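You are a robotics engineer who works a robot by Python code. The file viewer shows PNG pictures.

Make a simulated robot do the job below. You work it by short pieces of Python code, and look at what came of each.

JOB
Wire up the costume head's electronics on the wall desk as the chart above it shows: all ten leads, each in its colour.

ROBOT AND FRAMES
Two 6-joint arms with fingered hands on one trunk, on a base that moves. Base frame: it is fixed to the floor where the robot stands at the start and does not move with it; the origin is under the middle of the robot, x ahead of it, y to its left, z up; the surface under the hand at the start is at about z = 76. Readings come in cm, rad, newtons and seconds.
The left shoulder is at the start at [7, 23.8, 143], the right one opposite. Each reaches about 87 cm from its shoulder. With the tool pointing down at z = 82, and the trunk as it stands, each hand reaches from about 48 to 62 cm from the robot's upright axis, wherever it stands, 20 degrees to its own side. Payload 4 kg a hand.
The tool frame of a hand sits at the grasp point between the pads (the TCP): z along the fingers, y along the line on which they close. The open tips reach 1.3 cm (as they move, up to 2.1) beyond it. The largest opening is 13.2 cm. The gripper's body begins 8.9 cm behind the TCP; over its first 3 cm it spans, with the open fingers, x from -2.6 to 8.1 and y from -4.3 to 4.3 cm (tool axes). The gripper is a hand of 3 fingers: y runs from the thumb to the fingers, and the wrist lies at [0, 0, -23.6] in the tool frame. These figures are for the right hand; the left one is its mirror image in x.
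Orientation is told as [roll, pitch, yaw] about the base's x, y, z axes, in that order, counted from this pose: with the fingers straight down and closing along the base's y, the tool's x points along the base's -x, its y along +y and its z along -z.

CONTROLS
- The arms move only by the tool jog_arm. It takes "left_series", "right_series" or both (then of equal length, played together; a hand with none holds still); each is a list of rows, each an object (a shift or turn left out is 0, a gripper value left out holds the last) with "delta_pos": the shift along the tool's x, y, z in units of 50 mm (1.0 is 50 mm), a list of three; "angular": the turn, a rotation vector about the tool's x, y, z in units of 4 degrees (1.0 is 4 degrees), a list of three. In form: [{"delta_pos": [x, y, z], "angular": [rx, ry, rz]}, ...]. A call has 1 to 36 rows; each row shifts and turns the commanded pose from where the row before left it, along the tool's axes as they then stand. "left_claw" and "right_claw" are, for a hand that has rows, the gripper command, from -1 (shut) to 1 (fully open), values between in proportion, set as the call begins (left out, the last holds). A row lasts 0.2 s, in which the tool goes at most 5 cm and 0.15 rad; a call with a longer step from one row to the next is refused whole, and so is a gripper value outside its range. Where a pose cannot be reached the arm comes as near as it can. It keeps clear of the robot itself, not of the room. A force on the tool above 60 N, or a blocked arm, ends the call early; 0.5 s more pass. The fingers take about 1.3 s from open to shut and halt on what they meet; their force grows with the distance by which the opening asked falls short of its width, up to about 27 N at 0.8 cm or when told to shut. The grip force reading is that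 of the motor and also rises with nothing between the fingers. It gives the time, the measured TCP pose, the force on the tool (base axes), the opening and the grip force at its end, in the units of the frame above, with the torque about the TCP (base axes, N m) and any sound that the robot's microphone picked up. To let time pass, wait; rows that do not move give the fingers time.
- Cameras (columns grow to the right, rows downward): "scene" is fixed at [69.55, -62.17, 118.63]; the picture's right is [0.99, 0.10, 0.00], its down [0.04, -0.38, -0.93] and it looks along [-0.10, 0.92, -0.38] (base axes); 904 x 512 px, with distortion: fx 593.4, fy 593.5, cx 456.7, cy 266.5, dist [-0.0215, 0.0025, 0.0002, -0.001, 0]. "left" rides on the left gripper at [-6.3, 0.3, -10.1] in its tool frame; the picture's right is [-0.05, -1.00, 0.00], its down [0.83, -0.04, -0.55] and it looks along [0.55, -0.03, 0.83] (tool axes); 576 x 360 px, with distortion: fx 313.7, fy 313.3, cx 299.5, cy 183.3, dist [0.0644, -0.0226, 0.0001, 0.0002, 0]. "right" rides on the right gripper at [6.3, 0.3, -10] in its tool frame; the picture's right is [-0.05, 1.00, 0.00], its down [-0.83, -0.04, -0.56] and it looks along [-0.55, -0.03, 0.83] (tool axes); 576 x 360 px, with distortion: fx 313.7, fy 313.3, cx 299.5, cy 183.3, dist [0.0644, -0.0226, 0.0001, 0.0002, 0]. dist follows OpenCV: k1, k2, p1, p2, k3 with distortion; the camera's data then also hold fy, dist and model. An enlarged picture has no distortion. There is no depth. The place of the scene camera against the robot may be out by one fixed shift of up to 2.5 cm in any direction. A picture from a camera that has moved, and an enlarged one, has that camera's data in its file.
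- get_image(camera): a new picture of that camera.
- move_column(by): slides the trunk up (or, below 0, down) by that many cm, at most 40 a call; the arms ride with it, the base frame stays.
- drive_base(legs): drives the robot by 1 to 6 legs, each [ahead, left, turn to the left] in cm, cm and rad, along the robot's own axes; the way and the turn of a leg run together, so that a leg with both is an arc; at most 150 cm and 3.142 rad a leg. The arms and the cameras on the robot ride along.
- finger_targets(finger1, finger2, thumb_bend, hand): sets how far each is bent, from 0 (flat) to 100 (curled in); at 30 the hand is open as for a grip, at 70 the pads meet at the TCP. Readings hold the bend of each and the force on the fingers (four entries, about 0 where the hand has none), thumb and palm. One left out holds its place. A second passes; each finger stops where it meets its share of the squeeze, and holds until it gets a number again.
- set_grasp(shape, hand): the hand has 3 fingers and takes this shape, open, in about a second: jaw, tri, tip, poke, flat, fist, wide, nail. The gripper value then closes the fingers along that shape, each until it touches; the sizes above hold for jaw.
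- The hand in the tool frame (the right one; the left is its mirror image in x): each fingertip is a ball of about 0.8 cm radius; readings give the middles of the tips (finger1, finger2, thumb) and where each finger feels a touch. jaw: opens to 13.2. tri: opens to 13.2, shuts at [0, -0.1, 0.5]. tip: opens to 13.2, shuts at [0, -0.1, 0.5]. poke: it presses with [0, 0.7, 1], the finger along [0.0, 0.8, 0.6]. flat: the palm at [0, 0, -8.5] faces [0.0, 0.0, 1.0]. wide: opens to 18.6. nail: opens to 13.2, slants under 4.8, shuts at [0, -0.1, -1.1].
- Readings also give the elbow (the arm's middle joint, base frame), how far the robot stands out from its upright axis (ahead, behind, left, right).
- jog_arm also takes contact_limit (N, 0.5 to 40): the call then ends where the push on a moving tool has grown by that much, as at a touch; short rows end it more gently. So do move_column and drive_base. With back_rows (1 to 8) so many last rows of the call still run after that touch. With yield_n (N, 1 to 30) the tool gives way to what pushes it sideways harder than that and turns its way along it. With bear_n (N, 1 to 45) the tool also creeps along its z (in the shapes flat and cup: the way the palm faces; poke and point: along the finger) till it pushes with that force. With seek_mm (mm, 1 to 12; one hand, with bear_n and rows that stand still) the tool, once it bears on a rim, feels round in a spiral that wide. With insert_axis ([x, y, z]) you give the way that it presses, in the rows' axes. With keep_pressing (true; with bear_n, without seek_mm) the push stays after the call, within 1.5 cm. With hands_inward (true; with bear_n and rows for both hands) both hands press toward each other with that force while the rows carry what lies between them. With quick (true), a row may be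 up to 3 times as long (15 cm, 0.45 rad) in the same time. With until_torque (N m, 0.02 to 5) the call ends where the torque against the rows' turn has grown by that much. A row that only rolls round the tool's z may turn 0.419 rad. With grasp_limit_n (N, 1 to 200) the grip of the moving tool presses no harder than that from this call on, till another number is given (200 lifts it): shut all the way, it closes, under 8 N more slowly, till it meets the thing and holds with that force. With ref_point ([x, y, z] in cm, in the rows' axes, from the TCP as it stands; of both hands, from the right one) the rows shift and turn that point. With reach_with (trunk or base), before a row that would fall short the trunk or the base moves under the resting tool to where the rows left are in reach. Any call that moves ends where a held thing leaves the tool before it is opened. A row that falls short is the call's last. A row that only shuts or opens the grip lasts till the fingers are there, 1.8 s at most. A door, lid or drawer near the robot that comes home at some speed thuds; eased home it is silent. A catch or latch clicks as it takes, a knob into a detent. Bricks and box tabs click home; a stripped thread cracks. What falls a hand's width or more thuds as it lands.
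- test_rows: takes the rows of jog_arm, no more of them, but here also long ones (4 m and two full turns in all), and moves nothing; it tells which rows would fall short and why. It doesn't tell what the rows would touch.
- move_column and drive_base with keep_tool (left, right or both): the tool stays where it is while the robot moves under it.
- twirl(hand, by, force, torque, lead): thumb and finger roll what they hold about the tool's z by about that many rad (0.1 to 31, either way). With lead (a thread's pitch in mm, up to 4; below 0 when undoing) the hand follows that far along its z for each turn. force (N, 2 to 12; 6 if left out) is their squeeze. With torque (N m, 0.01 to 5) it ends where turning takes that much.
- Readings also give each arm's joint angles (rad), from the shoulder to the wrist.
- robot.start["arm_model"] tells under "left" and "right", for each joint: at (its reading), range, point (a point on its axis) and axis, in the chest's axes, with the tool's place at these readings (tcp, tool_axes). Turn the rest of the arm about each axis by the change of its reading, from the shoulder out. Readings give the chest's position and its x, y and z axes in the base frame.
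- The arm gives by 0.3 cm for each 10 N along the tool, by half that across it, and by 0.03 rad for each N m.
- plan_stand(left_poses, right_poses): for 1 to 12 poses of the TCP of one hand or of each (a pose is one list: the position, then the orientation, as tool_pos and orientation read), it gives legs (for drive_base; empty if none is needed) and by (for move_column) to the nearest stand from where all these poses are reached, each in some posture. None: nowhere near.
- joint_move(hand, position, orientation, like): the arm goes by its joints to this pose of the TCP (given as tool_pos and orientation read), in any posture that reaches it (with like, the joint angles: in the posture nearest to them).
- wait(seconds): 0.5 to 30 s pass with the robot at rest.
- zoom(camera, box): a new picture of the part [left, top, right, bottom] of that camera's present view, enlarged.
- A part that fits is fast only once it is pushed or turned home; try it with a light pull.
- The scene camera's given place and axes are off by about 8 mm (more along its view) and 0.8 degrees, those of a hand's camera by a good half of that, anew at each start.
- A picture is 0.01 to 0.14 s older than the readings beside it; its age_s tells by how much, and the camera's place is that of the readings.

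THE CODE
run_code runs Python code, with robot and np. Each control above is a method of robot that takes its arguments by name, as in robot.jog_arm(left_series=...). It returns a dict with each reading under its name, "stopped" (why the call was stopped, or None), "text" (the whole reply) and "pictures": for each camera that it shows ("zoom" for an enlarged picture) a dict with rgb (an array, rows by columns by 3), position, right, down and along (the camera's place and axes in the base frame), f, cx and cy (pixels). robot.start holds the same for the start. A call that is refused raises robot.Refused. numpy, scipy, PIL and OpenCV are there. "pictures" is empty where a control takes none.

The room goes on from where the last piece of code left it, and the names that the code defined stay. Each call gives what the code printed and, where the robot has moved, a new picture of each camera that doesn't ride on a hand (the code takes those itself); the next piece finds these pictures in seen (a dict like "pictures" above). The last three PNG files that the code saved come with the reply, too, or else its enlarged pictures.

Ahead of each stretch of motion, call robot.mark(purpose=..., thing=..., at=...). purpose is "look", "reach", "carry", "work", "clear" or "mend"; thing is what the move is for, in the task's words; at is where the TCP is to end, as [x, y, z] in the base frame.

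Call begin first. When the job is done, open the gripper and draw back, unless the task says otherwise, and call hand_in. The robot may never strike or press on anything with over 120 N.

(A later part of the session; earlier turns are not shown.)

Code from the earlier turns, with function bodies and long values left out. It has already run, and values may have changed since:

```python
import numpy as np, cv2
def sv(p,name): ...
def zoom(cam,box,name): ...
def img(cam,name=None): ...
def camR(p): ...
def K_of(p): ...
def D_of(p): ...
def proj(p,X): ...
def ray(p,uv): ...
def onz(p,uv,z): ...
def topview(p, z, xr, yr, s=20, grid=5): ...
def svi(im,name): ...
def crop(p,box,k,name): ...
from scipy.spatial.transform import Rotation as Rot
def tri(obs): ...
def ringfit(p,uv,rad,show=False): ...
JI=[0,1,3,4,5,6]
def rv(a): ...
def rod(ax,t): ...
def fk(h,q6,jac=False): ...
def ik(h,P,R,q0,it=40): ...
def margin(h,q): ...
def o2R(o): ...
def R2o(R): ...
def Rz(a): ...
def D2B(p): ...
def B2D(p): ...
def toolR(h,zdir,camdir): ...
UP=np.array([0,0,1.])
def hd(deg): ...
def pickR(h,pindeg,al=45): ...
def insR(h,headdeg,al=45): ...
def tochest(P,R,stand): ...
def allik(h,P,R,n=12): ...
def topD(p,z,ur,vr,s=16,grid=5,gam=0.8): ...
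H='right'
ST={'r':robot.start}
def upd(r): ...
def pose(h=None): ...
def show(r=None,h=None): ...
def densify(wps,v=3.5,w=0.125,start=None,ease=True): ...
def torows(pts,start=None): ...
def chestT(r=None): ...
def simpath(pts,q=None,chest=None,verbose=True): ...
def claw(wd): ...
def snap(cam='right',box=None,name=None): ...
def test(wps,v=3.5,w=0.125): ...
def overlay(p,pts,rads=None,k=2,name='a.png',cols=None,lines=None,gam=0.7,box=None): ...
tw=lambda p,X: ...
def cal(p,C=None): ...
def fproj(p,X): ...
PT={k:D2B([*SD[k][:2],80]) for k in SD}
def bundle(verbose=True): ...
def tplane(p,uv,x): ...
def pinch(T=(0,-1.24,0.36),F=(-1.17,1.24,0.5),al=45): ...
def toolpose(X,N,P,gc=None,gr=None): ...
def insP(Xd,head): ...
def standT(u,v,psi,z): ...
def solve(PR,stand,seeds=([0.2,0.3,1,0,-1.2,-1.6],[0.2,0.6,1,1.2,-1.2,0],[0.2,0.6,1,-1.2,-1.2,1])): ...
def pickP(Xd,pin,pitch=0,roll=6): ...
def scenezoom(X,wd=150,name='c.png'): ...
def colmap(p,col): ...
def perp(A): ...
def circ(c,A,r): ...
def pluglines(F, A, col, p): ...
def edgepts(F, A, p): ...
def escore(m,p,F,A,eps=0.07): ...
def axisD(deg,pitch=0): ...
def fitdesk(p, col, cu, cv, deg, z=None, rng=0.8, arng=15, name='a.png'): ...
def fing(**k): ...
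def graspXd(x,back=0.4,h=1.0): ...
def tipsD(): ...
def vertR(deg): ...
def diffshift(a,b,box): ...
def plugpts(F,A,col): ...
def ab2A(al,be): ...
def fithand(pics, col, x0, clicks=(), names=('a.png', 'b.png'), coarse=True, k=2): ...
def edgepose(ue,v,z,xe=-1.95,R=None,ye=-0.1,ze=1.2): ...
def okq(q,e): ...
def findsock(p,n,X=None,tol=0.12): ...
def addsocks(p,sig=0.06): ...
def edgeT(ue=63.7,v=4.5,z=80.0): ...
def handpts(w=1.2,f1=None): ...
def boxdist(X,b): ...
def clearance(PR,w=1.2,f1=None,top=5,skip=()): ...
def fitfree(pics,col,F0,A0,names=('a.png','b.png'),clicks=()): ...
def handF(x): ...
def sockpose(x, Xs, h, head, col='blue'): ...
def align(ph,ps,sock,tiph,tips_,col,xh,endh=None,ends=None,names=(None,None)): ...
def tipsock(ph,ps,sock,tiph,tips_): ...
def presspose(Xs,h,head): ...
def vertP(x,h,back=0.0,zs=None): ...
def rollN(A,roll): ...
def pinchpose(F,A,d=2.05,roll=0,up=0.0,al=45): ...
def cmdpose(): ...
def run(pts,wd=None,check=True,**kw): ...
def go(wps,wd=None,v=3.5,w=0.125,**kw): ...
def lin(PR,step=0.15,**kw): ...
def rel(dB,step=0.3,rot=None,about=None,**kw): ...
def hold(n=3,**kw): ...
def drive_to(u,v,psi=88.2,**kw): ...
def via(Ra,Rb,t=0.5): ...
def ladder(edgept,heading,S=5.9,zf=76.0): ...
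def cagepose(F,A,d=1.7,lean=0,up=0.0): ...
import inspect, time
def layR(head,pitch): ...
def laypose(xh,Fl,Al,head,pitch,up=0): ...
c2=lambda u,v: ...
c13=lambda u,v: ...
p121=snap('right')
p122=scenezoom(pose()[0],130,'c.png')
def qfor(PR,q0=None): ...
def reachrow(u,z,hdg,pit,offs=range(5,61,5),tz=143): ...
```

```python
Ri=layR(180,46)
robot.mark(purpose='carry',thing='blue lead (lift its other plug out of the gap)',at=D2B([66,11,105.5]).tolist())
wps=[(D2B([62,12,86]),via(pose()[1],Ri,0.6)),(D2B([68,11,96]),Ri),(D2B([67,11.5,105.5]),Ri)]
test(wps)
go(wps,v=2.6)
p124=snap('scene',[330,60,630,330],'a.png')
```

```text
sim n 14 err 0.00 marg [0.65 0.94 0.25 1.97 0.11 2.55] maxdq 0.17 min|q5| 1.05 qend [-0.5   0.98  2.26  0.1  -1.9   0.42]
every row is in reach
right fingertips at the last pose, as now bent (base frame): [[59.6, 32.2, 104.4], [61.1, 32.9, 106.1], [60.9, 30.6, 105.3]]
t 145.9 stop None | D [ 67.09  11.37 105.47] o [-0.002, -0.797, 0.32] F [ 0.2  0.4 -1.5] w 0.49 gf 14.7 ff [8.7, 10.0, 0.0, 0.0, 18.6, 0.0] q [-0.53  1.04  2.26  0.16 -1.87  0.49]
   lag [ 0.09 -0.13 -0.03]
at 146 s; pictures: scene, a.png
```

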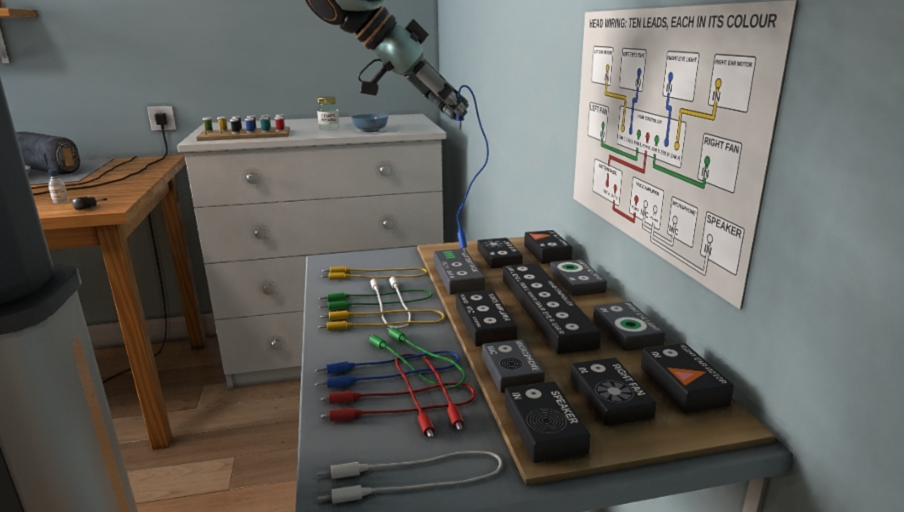

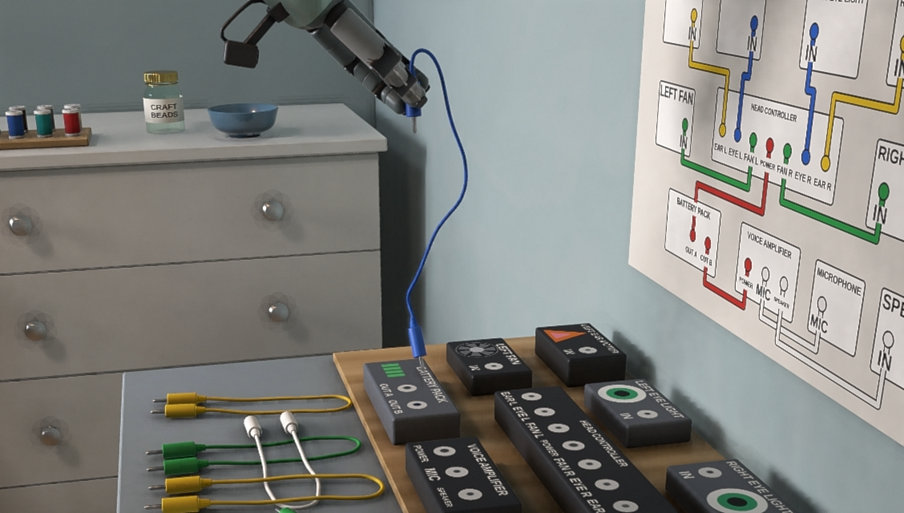

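```python
p125=snap('right',name='b.png');p126=snap('scene',[400,200,540,280],'a.png')
def ray(p,uv):
    q=cal(p);X=onz(q,uv,60.);d=X-q['position'];return q['position'],d/np.linalg.norm(d)
def onv(p,uv,v):
    o,d=ray(p,uv);o=B2D(o);d=B2D(d);return o+d*(v-o[1])/d[1]
for v in (8,11,14): print(onv(p124,(422,366),v).round(1))
```

```text
Traceback (most recent call last):
  File "code94", line 4, in ray
    q=cal(p);X=onz(q,uv,60.);d=X-q['position'];return q['position'],d/np.linalg.norm(d)
               ~~~^^^^^^^^^^
  File "code3", line 15, in onz
    d=ray(p,uv);o=np.array(p['position']);t=(z-o[2])/d[:,2]
  File "code94", line 4, in ray
    q=cal(p);X=onz(q,uv,60.);d=X-q['position'];return q['position'],d/np.linalg.norm(d)
  File "code17", line 5, in cal
    C=C or CAL;d=C[p['cam']];R=camR(p);q=dict(p)
                               ~~~~^^^
RecursionError: maximum recursion depth exceeded
at 148 s; pictures: b.png, a.png
```

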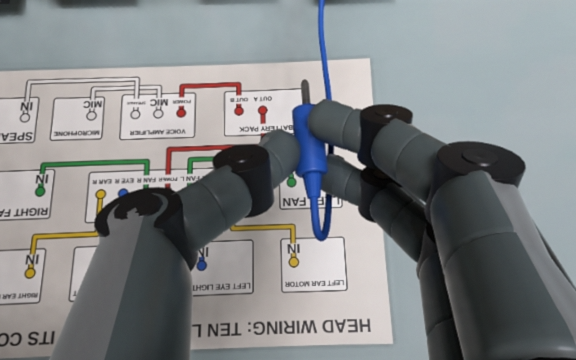

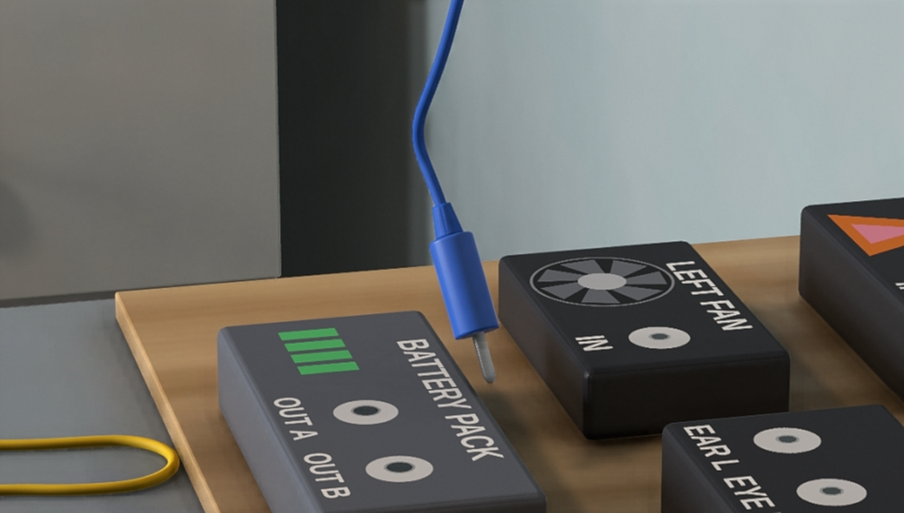

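```python
import linecache,re
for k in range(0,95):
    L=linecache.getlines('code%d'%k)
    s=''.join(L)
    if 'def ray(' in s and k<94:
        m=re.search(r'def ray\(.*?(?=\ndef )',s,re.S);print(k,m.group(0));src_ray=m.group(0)
exec(src_ray)
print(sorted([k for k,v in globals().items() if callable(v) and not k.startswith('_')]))
def onv(p,uv,v):
    q=cal(p);o=B2D(q['position']);d=B2D(ray(q,uv)[0]);return o+d*(v-o[1])/d[1]
for v in (8,11,14): print(onv(p126,(490,383),v).round(1))
```

```text
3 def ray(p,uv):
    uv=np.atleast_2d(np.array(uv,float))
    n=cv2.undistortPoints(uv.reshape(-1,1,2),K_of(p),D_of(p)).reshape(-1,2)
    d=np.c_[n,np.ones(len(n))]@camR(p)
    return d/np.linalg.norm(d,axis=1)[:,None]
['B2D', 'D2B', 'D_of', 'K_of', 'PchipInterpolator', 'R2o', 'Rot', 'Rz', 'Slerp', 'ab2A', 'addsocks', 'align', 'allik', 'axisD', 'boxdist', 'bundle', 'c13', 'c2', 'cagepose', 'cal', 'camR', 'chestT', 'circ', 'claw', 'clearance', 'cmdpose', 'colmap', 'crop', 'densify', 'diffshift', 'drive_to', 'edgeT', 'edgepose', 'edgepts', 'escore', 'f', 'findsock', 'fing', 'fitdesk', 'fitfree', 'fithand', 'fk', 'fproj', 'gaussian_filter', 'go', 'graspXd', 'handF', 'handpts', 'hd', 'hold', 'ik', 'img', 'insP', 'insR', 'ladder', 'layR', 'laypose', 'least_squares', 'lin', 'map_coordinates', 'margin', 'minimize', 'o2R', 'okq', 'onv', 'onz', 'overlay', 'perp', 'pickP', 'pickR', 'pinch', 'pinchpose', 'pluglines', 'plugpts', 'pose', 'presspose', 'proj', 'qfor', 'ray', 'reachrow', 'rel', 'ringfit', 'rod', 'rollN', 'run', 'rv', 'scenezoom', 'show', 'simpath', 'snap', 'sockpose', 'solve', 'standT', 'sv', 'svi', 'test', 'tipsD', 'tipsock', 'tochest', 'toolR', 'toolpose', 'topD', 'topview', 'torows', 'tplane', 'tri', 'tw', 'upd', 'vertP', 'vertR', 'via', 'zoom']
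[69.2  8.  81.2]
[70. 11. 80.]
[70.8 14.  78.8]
at 148 s; pictures: none, as the robot has not moved
```

```python
robot.mark(purpose='carry',thing='blue lead (set its hanging plug down in front of the battery)',at=D2B([55,11.5,102]).tolist())
wps=[(D2B([61,11.5,106]),Ri),(D2B([56,11.5,105]),Ri),(D2B([55,11.5,102.2]),Ri)]
go(wps,v=1.3)
p127=snap('scene',[330,200,470,310],'a.png')
time.sleep(0.5)
p128=snap('scene',[330,200,470,310],'b.png')
```

```text
t 151.3 stop None | D [ 55.13  11.35 102.  ] o [0.0, -0.8, 0.313] F [ 0.5 -0.6 -0.5] w 0.43 gf 13.8 ff [5.4, 7.3, 0.0, 0.1, 12.0, 0.0] q [-0.41  0.02  2.27 -0.8  -1.76 -0.22]
   lag [ 0.13 -0.15 -0.2 ]
at 152 s; pictures: scene, a.png, b.png
```

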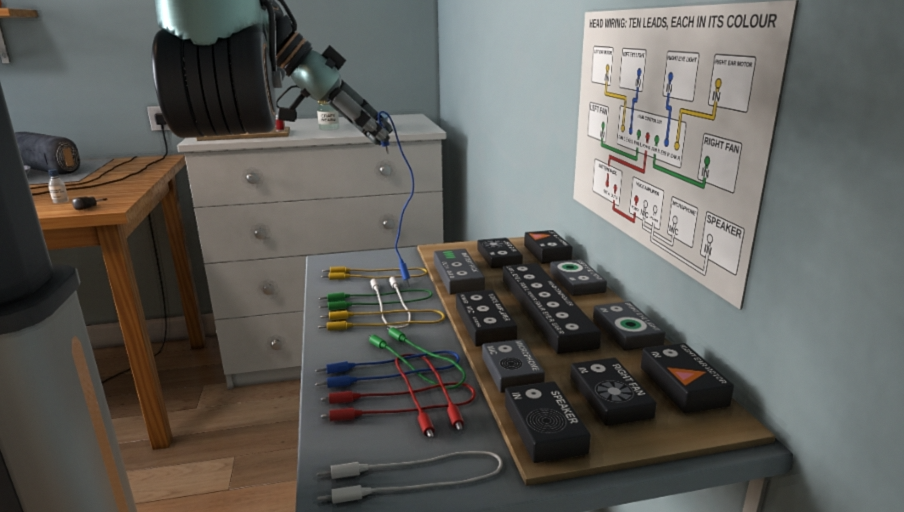

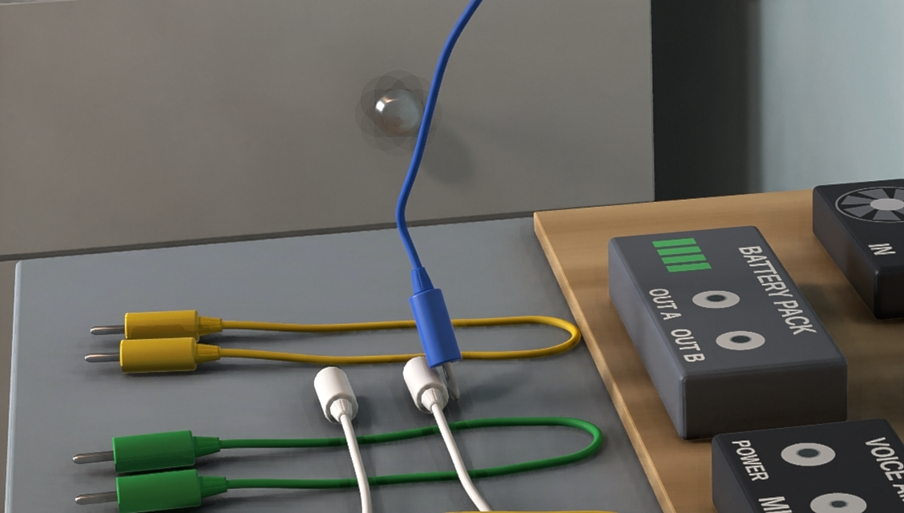

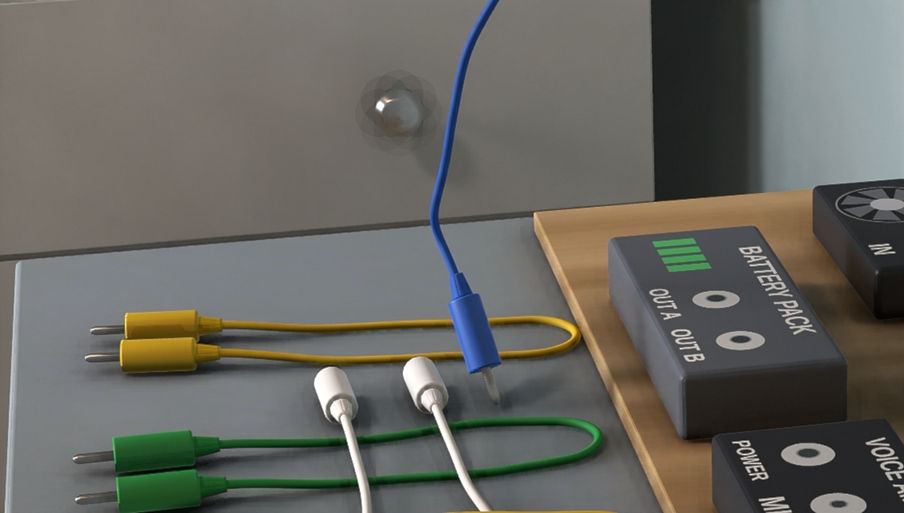

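```python
xh=np.array([0.24,0.15,0.7,48,-2.])
PRs=sockpose(xh,PT['EYEL'],2.4,3)
print(B2D(PRs[0]),B2D(PRs[1][:,2]));clearance(sockpose(xh,PT['EYEL'],0.2,3),0.5)
robot.mark(purpose='carry',thing='blue lead plug to EYE L',at=PRs[0].tolist())
wps=[(D2B([58.5,10.8,100.7]),Ri),(D2B([65,8,98.8]),Ri),(D2B([71,5.3,94.8]),via(Ri,PRs[1],0.6)),(D2B([75.5,3.1,89.3]),PRs[1]),PRs]
go(wps,v=1.8)
p129=snap('right',name='a.png');p130=scenezoom(PT['EYEL']+UP*2.2,110,'b.png');p131=snap('scene',[350,190,570,330],'c.png')
```

```text
[76.19473814  2.39662584 84.06541133] [ 0.74249269  0.03891239 -0.66872299]
clear [('f1_0', 'ctl', 0.25), ('f1nail', 'ctl', 0.29), ('thnail', 'ctl', 1.05), ('th_0', 'ctl', 1.1), ('f1_1', 'ctl', 1.17)]
t 156.6 stop None | D [76.02  2.31 83.84] o [0.052, -0.83, 0.301] F [-0.  -0.4  0.2] w 0.42 gf 14.0 ff [5.2, 6.9, 0.1, 0.0, 11.5, 0.0] q [-0.62  0.64  1.57 -0.32 -1.1   0.49]
   lag [-0.17 -0.09 -0.23]
at 157 s; pictures: scene, a.png, b.png, c.png
```

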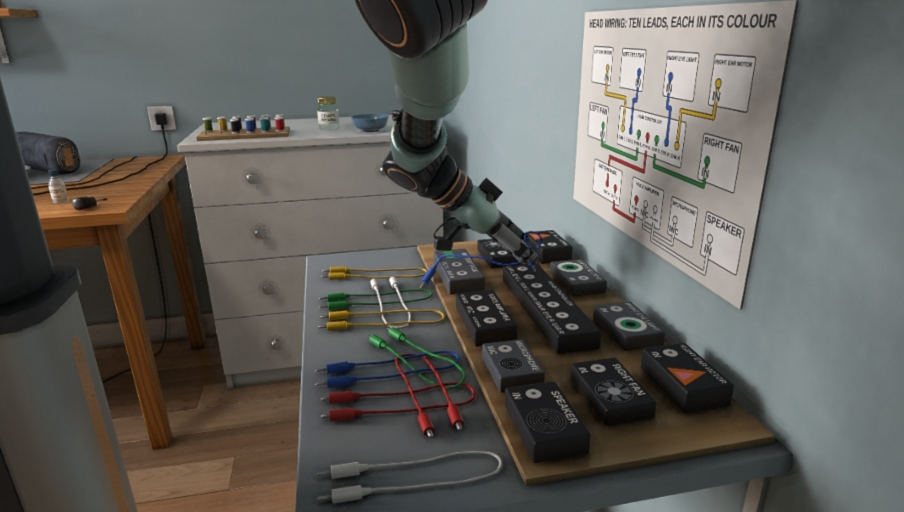

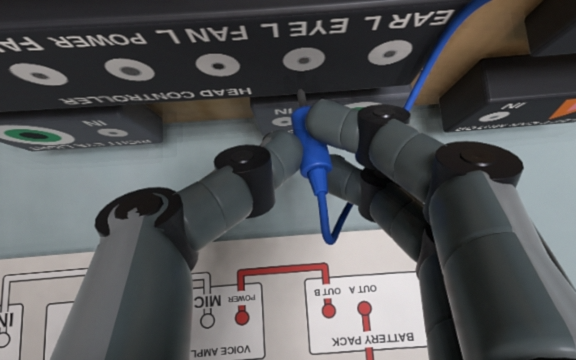

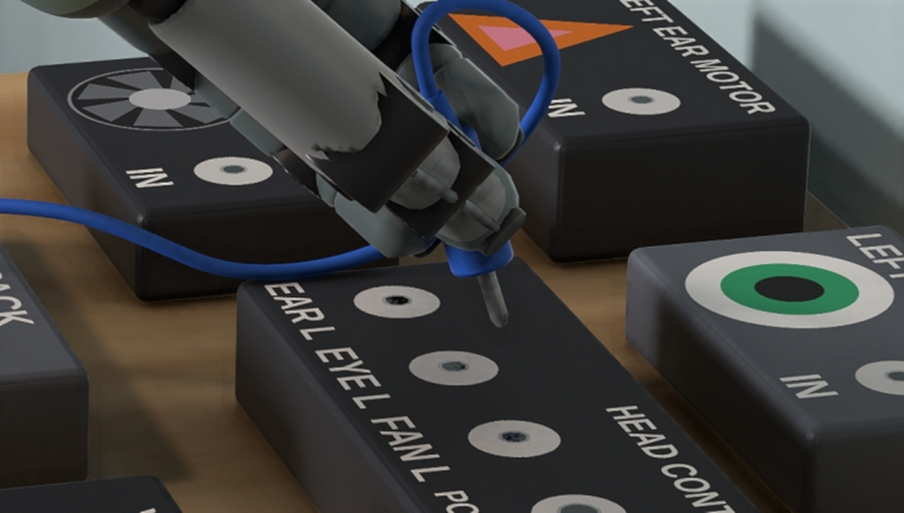

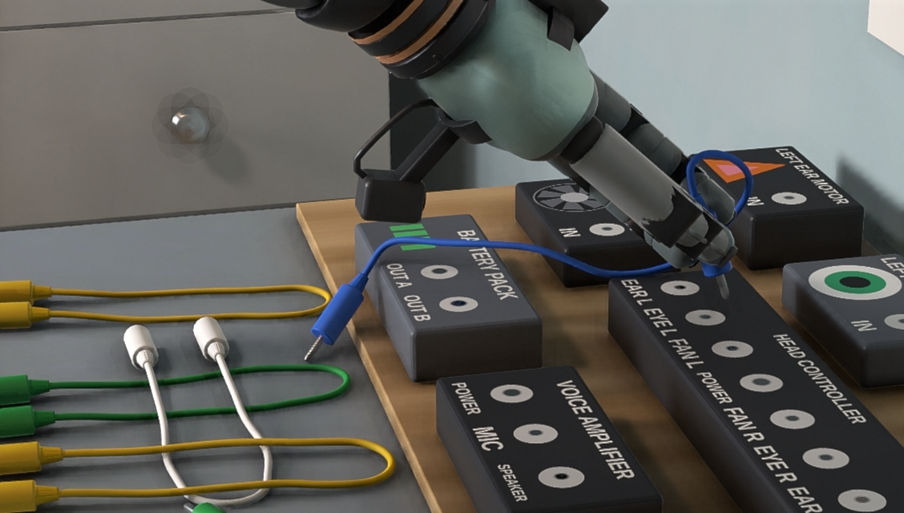

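```python
p132=snap('right',[221,30,381,230],'c.png')
print(p132['rgb'].shape,ST['r']['right_fingertips'],ST['r']['right_touch'])
T,Sx,A,xh=align(p129,p130,'EYEL',(301,89.5),(503,326),'blue',[0.1,0.2,0.7,34,-4],ends=(432,90),names=('a.png','b.png'))
```

```text
(358, 576, 3) [[1.17, 0.76, 0.53], [-1.2, 1.1, 0.52], [0.03, -0.88, 0.26]] [[0.77, 0.64, 1.26], [-0.73, 0.65, 0.26], [-0.12, -0.25, 0.38]]
in hand [ 0.11  0.25  0.95 30.94 -7.43] score [np.float64(0.32), np.float64(0.21)] click 0.061
   tip s 0.12 dist 1.25 [ 1.    0.52 -0.52]
   tip s -1.14 dist 1.14 [-0.73  0.7   0.54]
   tip s -0.48 dist 1.24 [ 0.17 -1.19 -0.28]
tip-socket [ 0.93 -0.17  0.85] miss 0.0 0.0 sock-PT [ 0.04  0.04 -0.02] axis [ 0.287 -0.089 -0.954]
at 157 s; pictures: c.png, a.png, b.png
```

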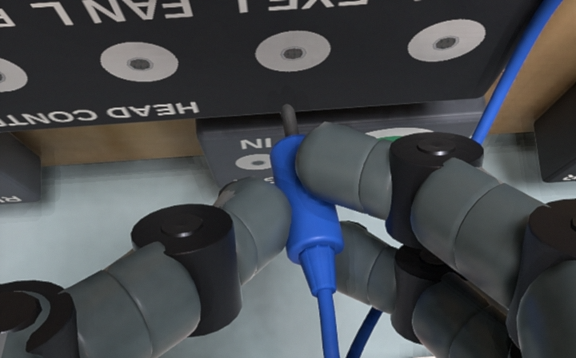

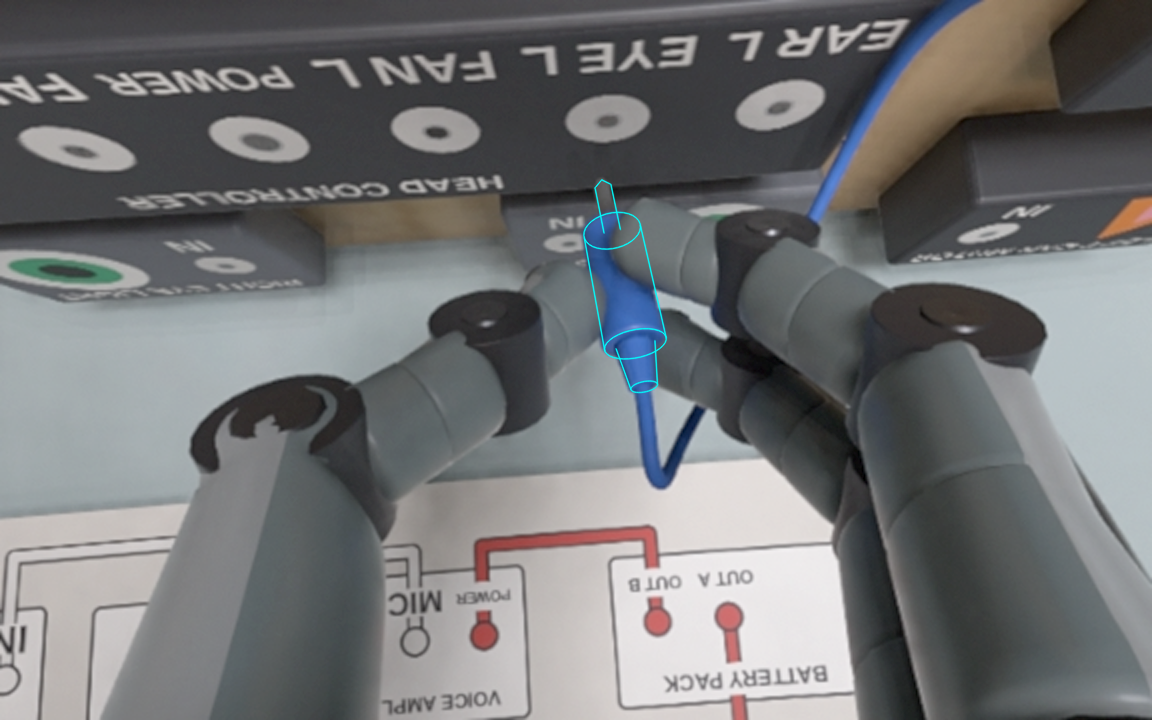

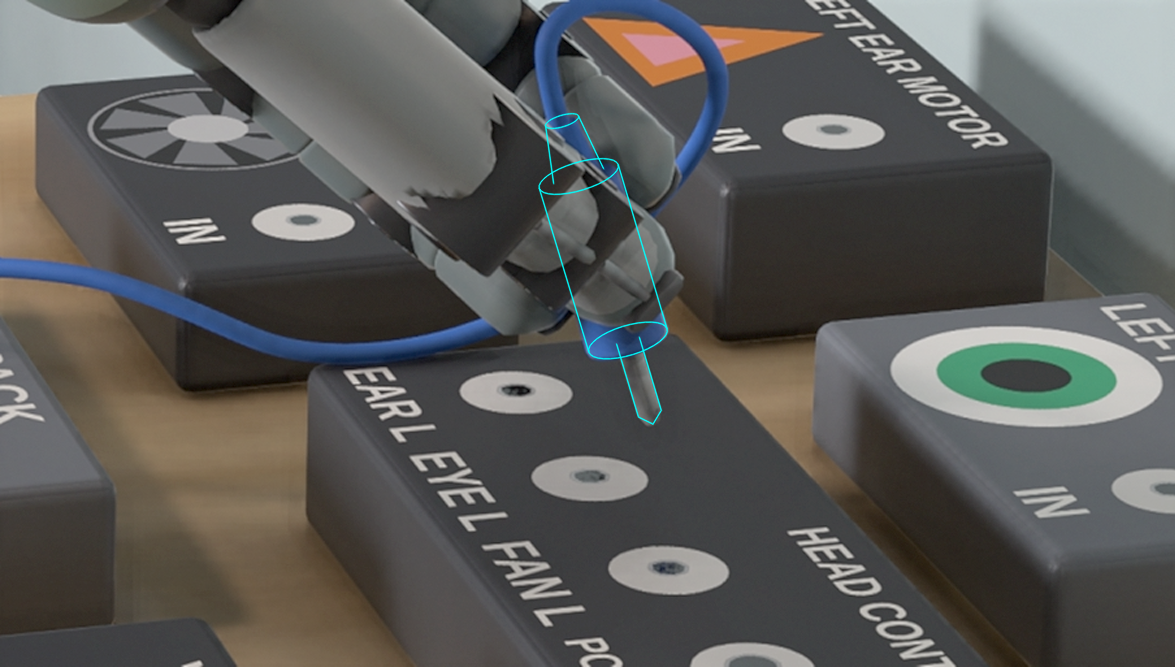

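```python
def rotto(a,b):
    ax=np.cross(a,b);s=np.linalg.norm(ax);return Rot.from_rotvec(ax/max(s,1e-9)*np.arctan2(s,a@b)).as_matrix()
def aim(T,A,Sx,h,step=0.3,**kw):
    Rr=rotto(A,-UP) if A is not None else np.eye(3)
    P,R=cmdpose();off=P-pose()[0]
    return lin((Sx+UP*h+Rr@(pose()[0]-T)+off,Rr@R),step=step,**kw)
aim(T,A,Sx,0.55)
p133=snap('right',name='a.png');p134=scenezoom(PT['EYEL']+UP*2.0,100,'b.png');p135=snap('right',[221,30,381,130],'c.png')
```

```text
t 158.0 stop None | D [76.18  2.18 83.77] o [0.149, -0.533, 0.24] F [0.4 0.2 0.8] w 0.42 gf 14.3 ff [5.2, 6.8, 0.0, 0.0, 11.4, 0.0] q [-0.78  0.92  1.62  0.13 -0.86  0.57]
   lag [-0.11 -0.07 -0.26]
at 158 s; pictures: scene, a.png, b.png, c.png
```

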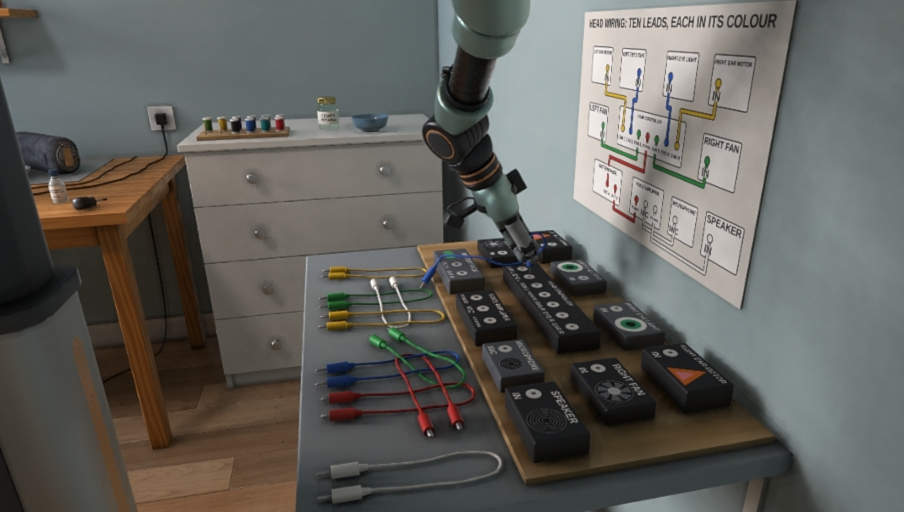

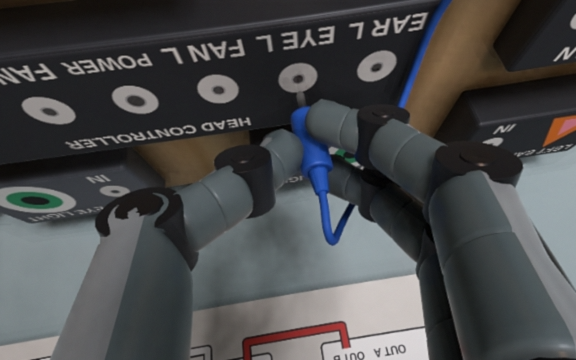

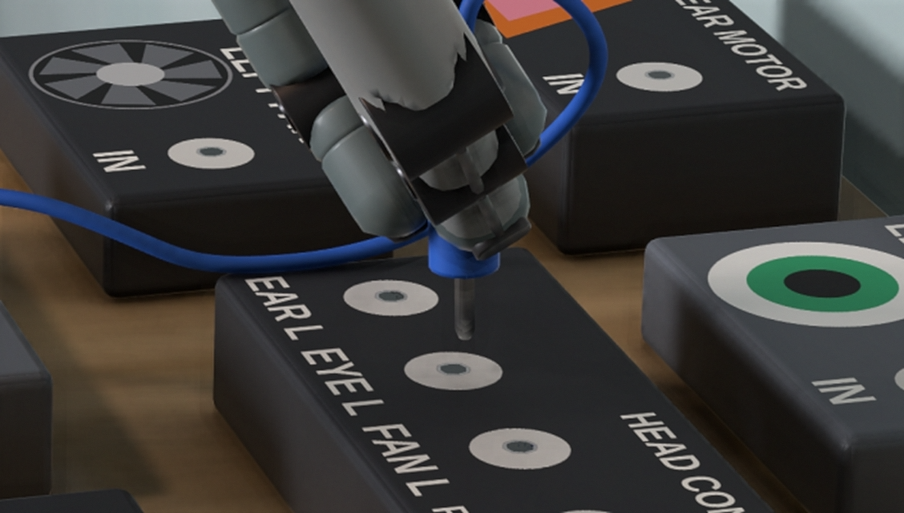

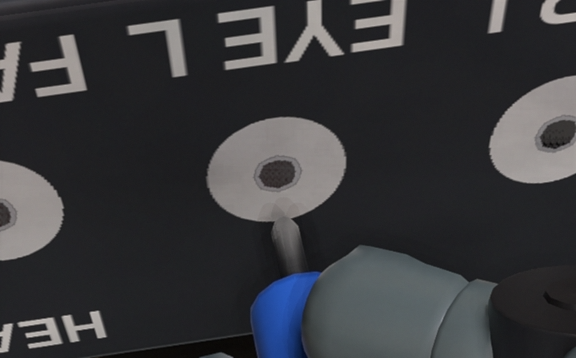

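```python
T,Sx=tipsock(p135,p134,'EYEL',(284,217),(465,339))
robot.mark(purpose='work',thing='blue lead plug into EYE L',at=(pose()[0]+Sx-T-UP*1.4).tolist())
tipH=pose()[1].T@(T-pose()[0])
def depth(): P,R=pose();d=B2D(P+R@tipH-Sx);print('   tip rel socket',d.round(2));return -d[2]
aim(T,None,Sx,0.25,step=0.2);depth()
rel(-UP*1.0,step=0.2,contact_limit=5);depth()
p136=scenezoom(PT['EYEL']+UP*2.0,100,'b.png');p137=snap('right',[221,30,381,130],'c.png')
```

```text
tip-socket [0.19 0.   0.57] [[276.4, 171.7], [452.9, 370.3]]
t 159.3 stop None | D [76.14  2.33 83.59] o [0.149, -0.533, 0.24] F [ 1.   0.3 -0.6] w 0.42 gf 13.8 ff [5.2, 6.9, 0.0, 0.0, 11.5, 0.0] q [-0.77  0.9   1.61  0.13 -0.86  0.56]
   lag [ 0.04  0.08 -0.13]
   tip rel socket [0.15 0.15 0.39]
t 160.8 stop None | D [75.92  2.34 82.76] o [0.149, -0.536, 0.239] F [-1.5  0.9  4.9] w 0.41 gf 20.8 ff [8.9, 10.5, 0.1, 0.0, 16.5, 0.0] q [-0.74  0.86  1.58  0.11 -0.85  0.52]
   lag [-0.17  0.1   0.04]
   tip rel socket [-0.06  0.17 -0.44]
at 161 s; pictures: scene, b.png, c.png
```

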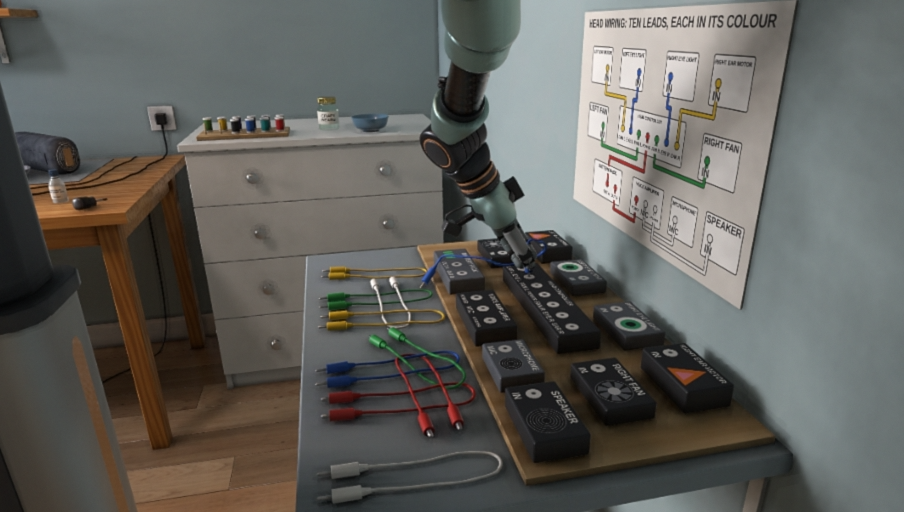

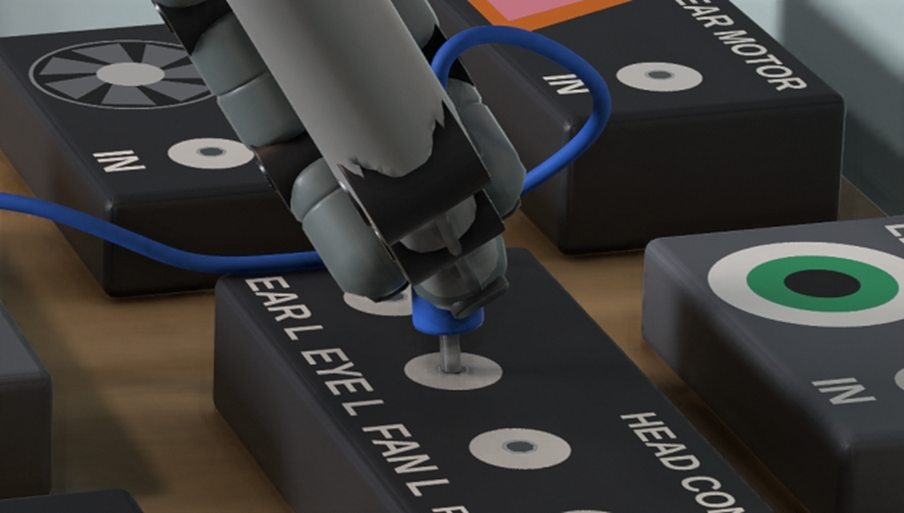

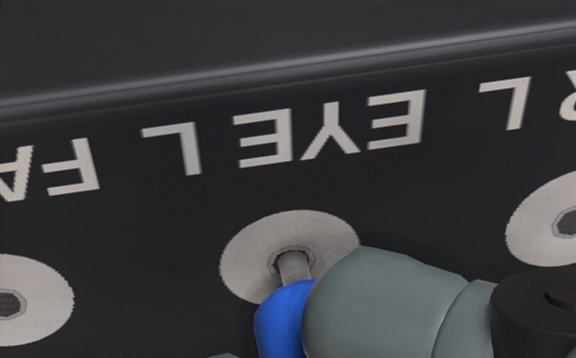

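```python
for i in range(3):
    r=rel(-UP*0.35+D2B([0.02,-0.04,0]),step=0.18,contact_limit=14);d=depth()
    print(r['right_fingertips'],r['right_torque'])
    if r['stopped'] or d>1.45: break
p138=scenezoom(PT['EYEL']+UP*2.0,100,'b.png');p139=snap('right',[221,30,381,130],'c.png')
```

```text
t 161.5 stop None | D [75.93  2.25 82.37] o [0.15, -0.536, 0.239] F [-0.8  1.1  5.4] w 0.4 gf 20.2 ff [10.5, 13.2, 0.1, 0.0, 18.6, 0.0] q [-0.73  0.85  1.57  0.1  -0.84  0.51]
   lag [-0.18  0.04  0.  ]
   tip rel socket [-0.04  0.07 -0.83]
[[1.17, 0.76, 0.53], [-1.2, 1.1, 0.52], [0.02, -0.78, 0.26]] [0.03, 0.07, 0.03]
t 162.4 stop None | D [75.88  2.28 82.52] o [0.155, -0.54, 0.236] F [-1.5 -0.9 14.5] w 0.38 gf 20.1 ff [10.7, 14.0, 0.0, 0.0, 20.6, 0.0] q [-0.72  0.84  1.56  0.09 -0.84  0.51]
   lag [-0.25  0.12  0.5 ]
   tip rel socket [-0.08  0.12 -0.68]
[[1.17, 0.76, 0.53], [-1.2, 1.1, 0.52], [0.02, -0.78, 0.26]] [0.08, 0.03, -0.03]
t 163.1 stop None | D [76.07  2.36 82.3 ] o [0.156, -0.544, 0.233] F [ 0.3 -1.5 20.9] w 0.43 gf 19.8 ff [11.3, 15.7, 0.1, 0.1, 22.1, 0.1] q [-0.72  0.83  1.55  0.08 -0.84  0.51]
   lag [-0.08  0.23  0.63]
   tip rel socket [ 0.13  0.2  -0.89]
[[1.17, 0.76, 0.53], [-1.2, 1.1, 0.52], [-0.04, -0.67, 0.17]] [0.08, 0.03, -0.02]
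at 163 s; pictures: scene, b.png, c.png
```

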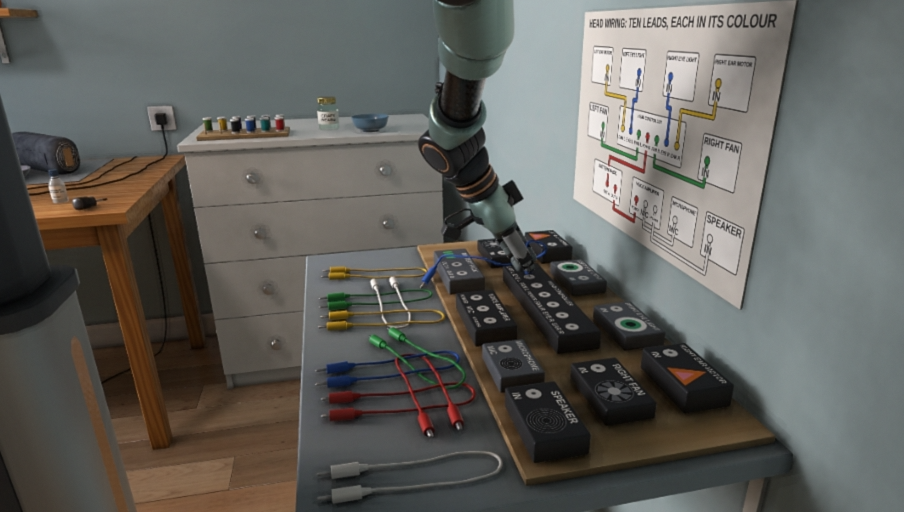

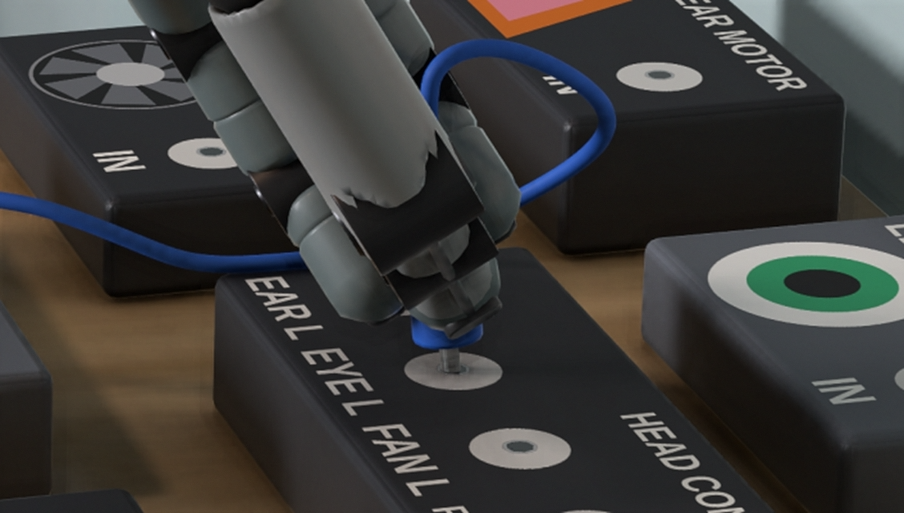

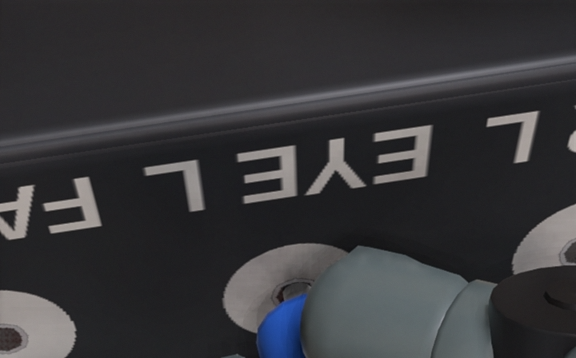

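```python
print([l for l in ST['r']['text'].split('\n') if not l.startswith('left')][-12:], ST['r'].keys())
p140=snap('right',[251,60,371,220],'c.png');p141=snap('right');p142=scenezoom(PT['EYEL']+UP*1.5,70,None)
q=cal(p142);overlay(q,[],lines=pluglines(Sx+UP*0.68,-UP,'blue',q),name='a.png',k=1.3,gam=0.55)
q=cal(p141);overlay(q,[],lines=pluglines(Sx+UP*0.68,-UP,'blue',q),name='b.png',k=5,box=(230,50,390,220),gam=0.55)
```

```text
['right_finger forces: [11.3, 15.7, 0.1, 0.1, 22.1, 0.1]', 'right_fingertips: [[1.17, 0.76, 0.53], [-1.2, 1.1, 0.52], [-0.04, -0.67, 0.17]]', 'right_touch: [[0.7, 0.52, 1.24], [-0.81, 0.81, 0.34], [-0.04, -0.2, 0.45]]', 'right_joint angles: [-0.716, 0.827, 0.0, 1.552, 0.082, -0.84, 0.508]', 'right_elbow: [64.43, -2.71, 124.74]', "right joints allow a turn about the tool's z of: [2.443, -3.491]", 'trunk travel left (down, up): [-87.5, 6.5]', 'robot x, y, heading: [17.76, -11.29, 1.854]', 'stands out: [44.1, 25.7, 56.9, 64.5]', 'chest position: [17.26, -11.31, 142.9]', 'chest axes: [[-0.2805, 0.9598, 0.0003], [-0.9598, -0.2805, -0.0026], [-0.0024, -0.001, 1.0]]', 'stops so far: 1'] dict_keys(['stopped', 'text', 'time', 'left_tool_pos', 'left_orientation', 'left_force', 'left_torque', 'left_grip_width', 'left_gripper_force', 'left_shape', 'left_bend', 'left_finger forces', 'left_fingertips', 'left_joint angles', 'left_elbow', 'right_tool_pos', 'right_orientation', 'right_force', 'right_torque', 'right_grip_width', 'right_gripper_force', 'right_shape', 'right_bend', 'right_finger forces', 'right_fingertips', 'right_touch', 'right_joint angles', 'right_elbow', "right joints allow a turn about the tool's z of", 'trunk travel left (down, up)', 'robot x, y, heading', 'stands out', 'chest position', 'chest axes', 'stops so far', 'pictures'])
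at 163 s; pictures: z.png, a.png, b.png
```

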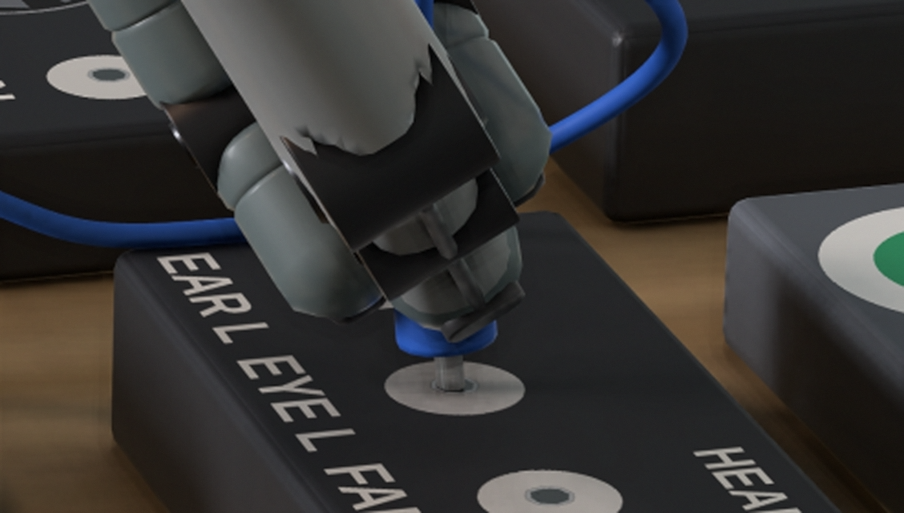

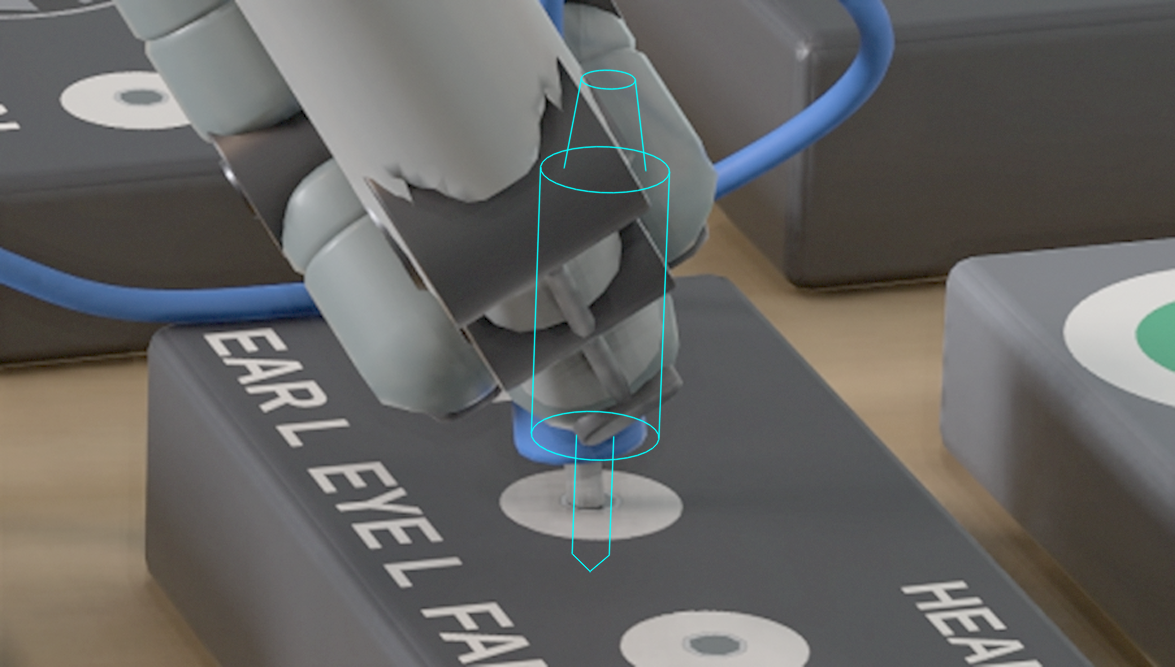

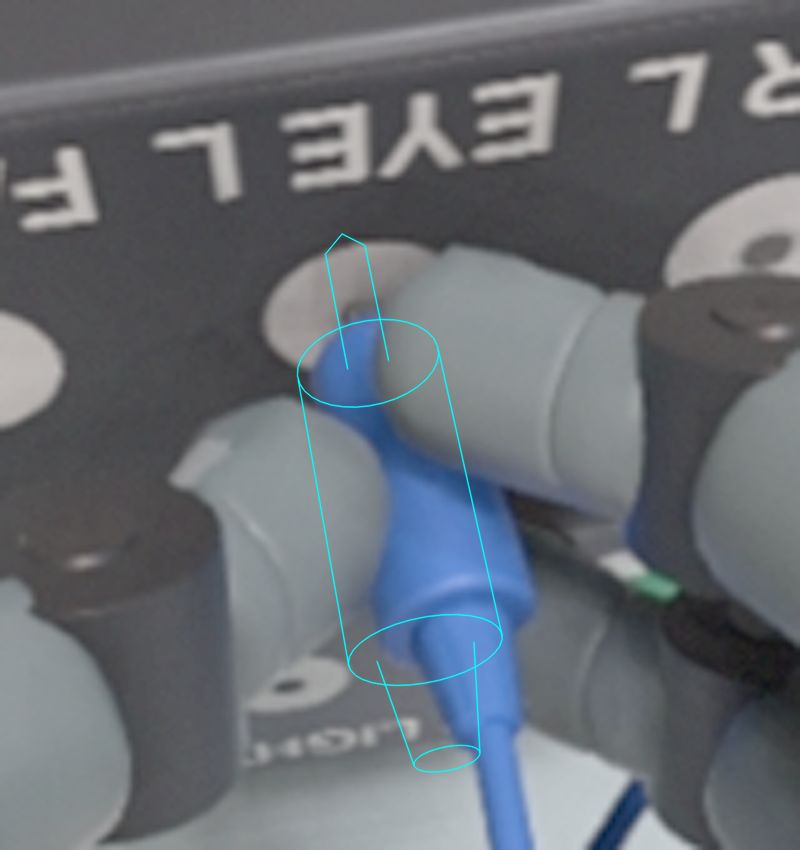

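```python
def axis2(ph,a1,a2,ps,b1,b2):
    n1=np.cross(ray(cal(ph),a1)[0],ray(cal(ph),a2)[0]);n2=np.cross(ray(cal(ps),b1)[0],ray(cal(ps),b2)[0]);A=np.cross(n1,n2);A/=np.linalg.norm(A);return A*np.sign(-A[2])
c5=lambda u,v:((u+.5)/5-.5+230,(v+.5)/5-.5+50)
A=axis2(p141,c5(362,312),c5(490,727),p142,c13(588,503),c13(552,10));print(B2D(A),np.degrees(np.arccos(-A[2])))
rel(UP*0.35,step=0.12,rot=rotto(A,-UP),about=Sx-UP*0.3+cmdpose()[0]-pose()[0]);depth()
p143=scenezoom(PT['EYEL']+UP*1.9,90,None);p144=snap('right')
def chk(ps,ph,gap,col='blue'):
    q=cal(ps);overlay(q,[],lines=pluglines(Sx+UP*gap,-UP,col,q),name='a.png',k=1.0,gam=0.55)
    q=cal(ph);overlay(q,[],lines=pluglines(Sx+UP*gap,-UP,col,q),name='b.png',k=4,box=(230,50,390,220),gam=0.55)
chk(p143,p144,0.65)
```

```text
[ 0.08278891 -0.0698561  -0.99411575] 6.218654589219252
t 164.4 stop None | D [76.05  1.97 82.35] o [0.225, -0.442, 0.208] F [-3.7 -0.6  8.7] w 0.42 gf 19.7 ff [15.3, 15.5, 0.0, 0.0, 19.8, 0.0] q [-0.79  0.91  1.55  0.19 -0.68  0.57]
   lag [-0.35  0.04  0.32]
   tip rel socket [-0.24  0.06 -0.85]
at 164 s; pictures: scene, z.png, a.png, b.png
```

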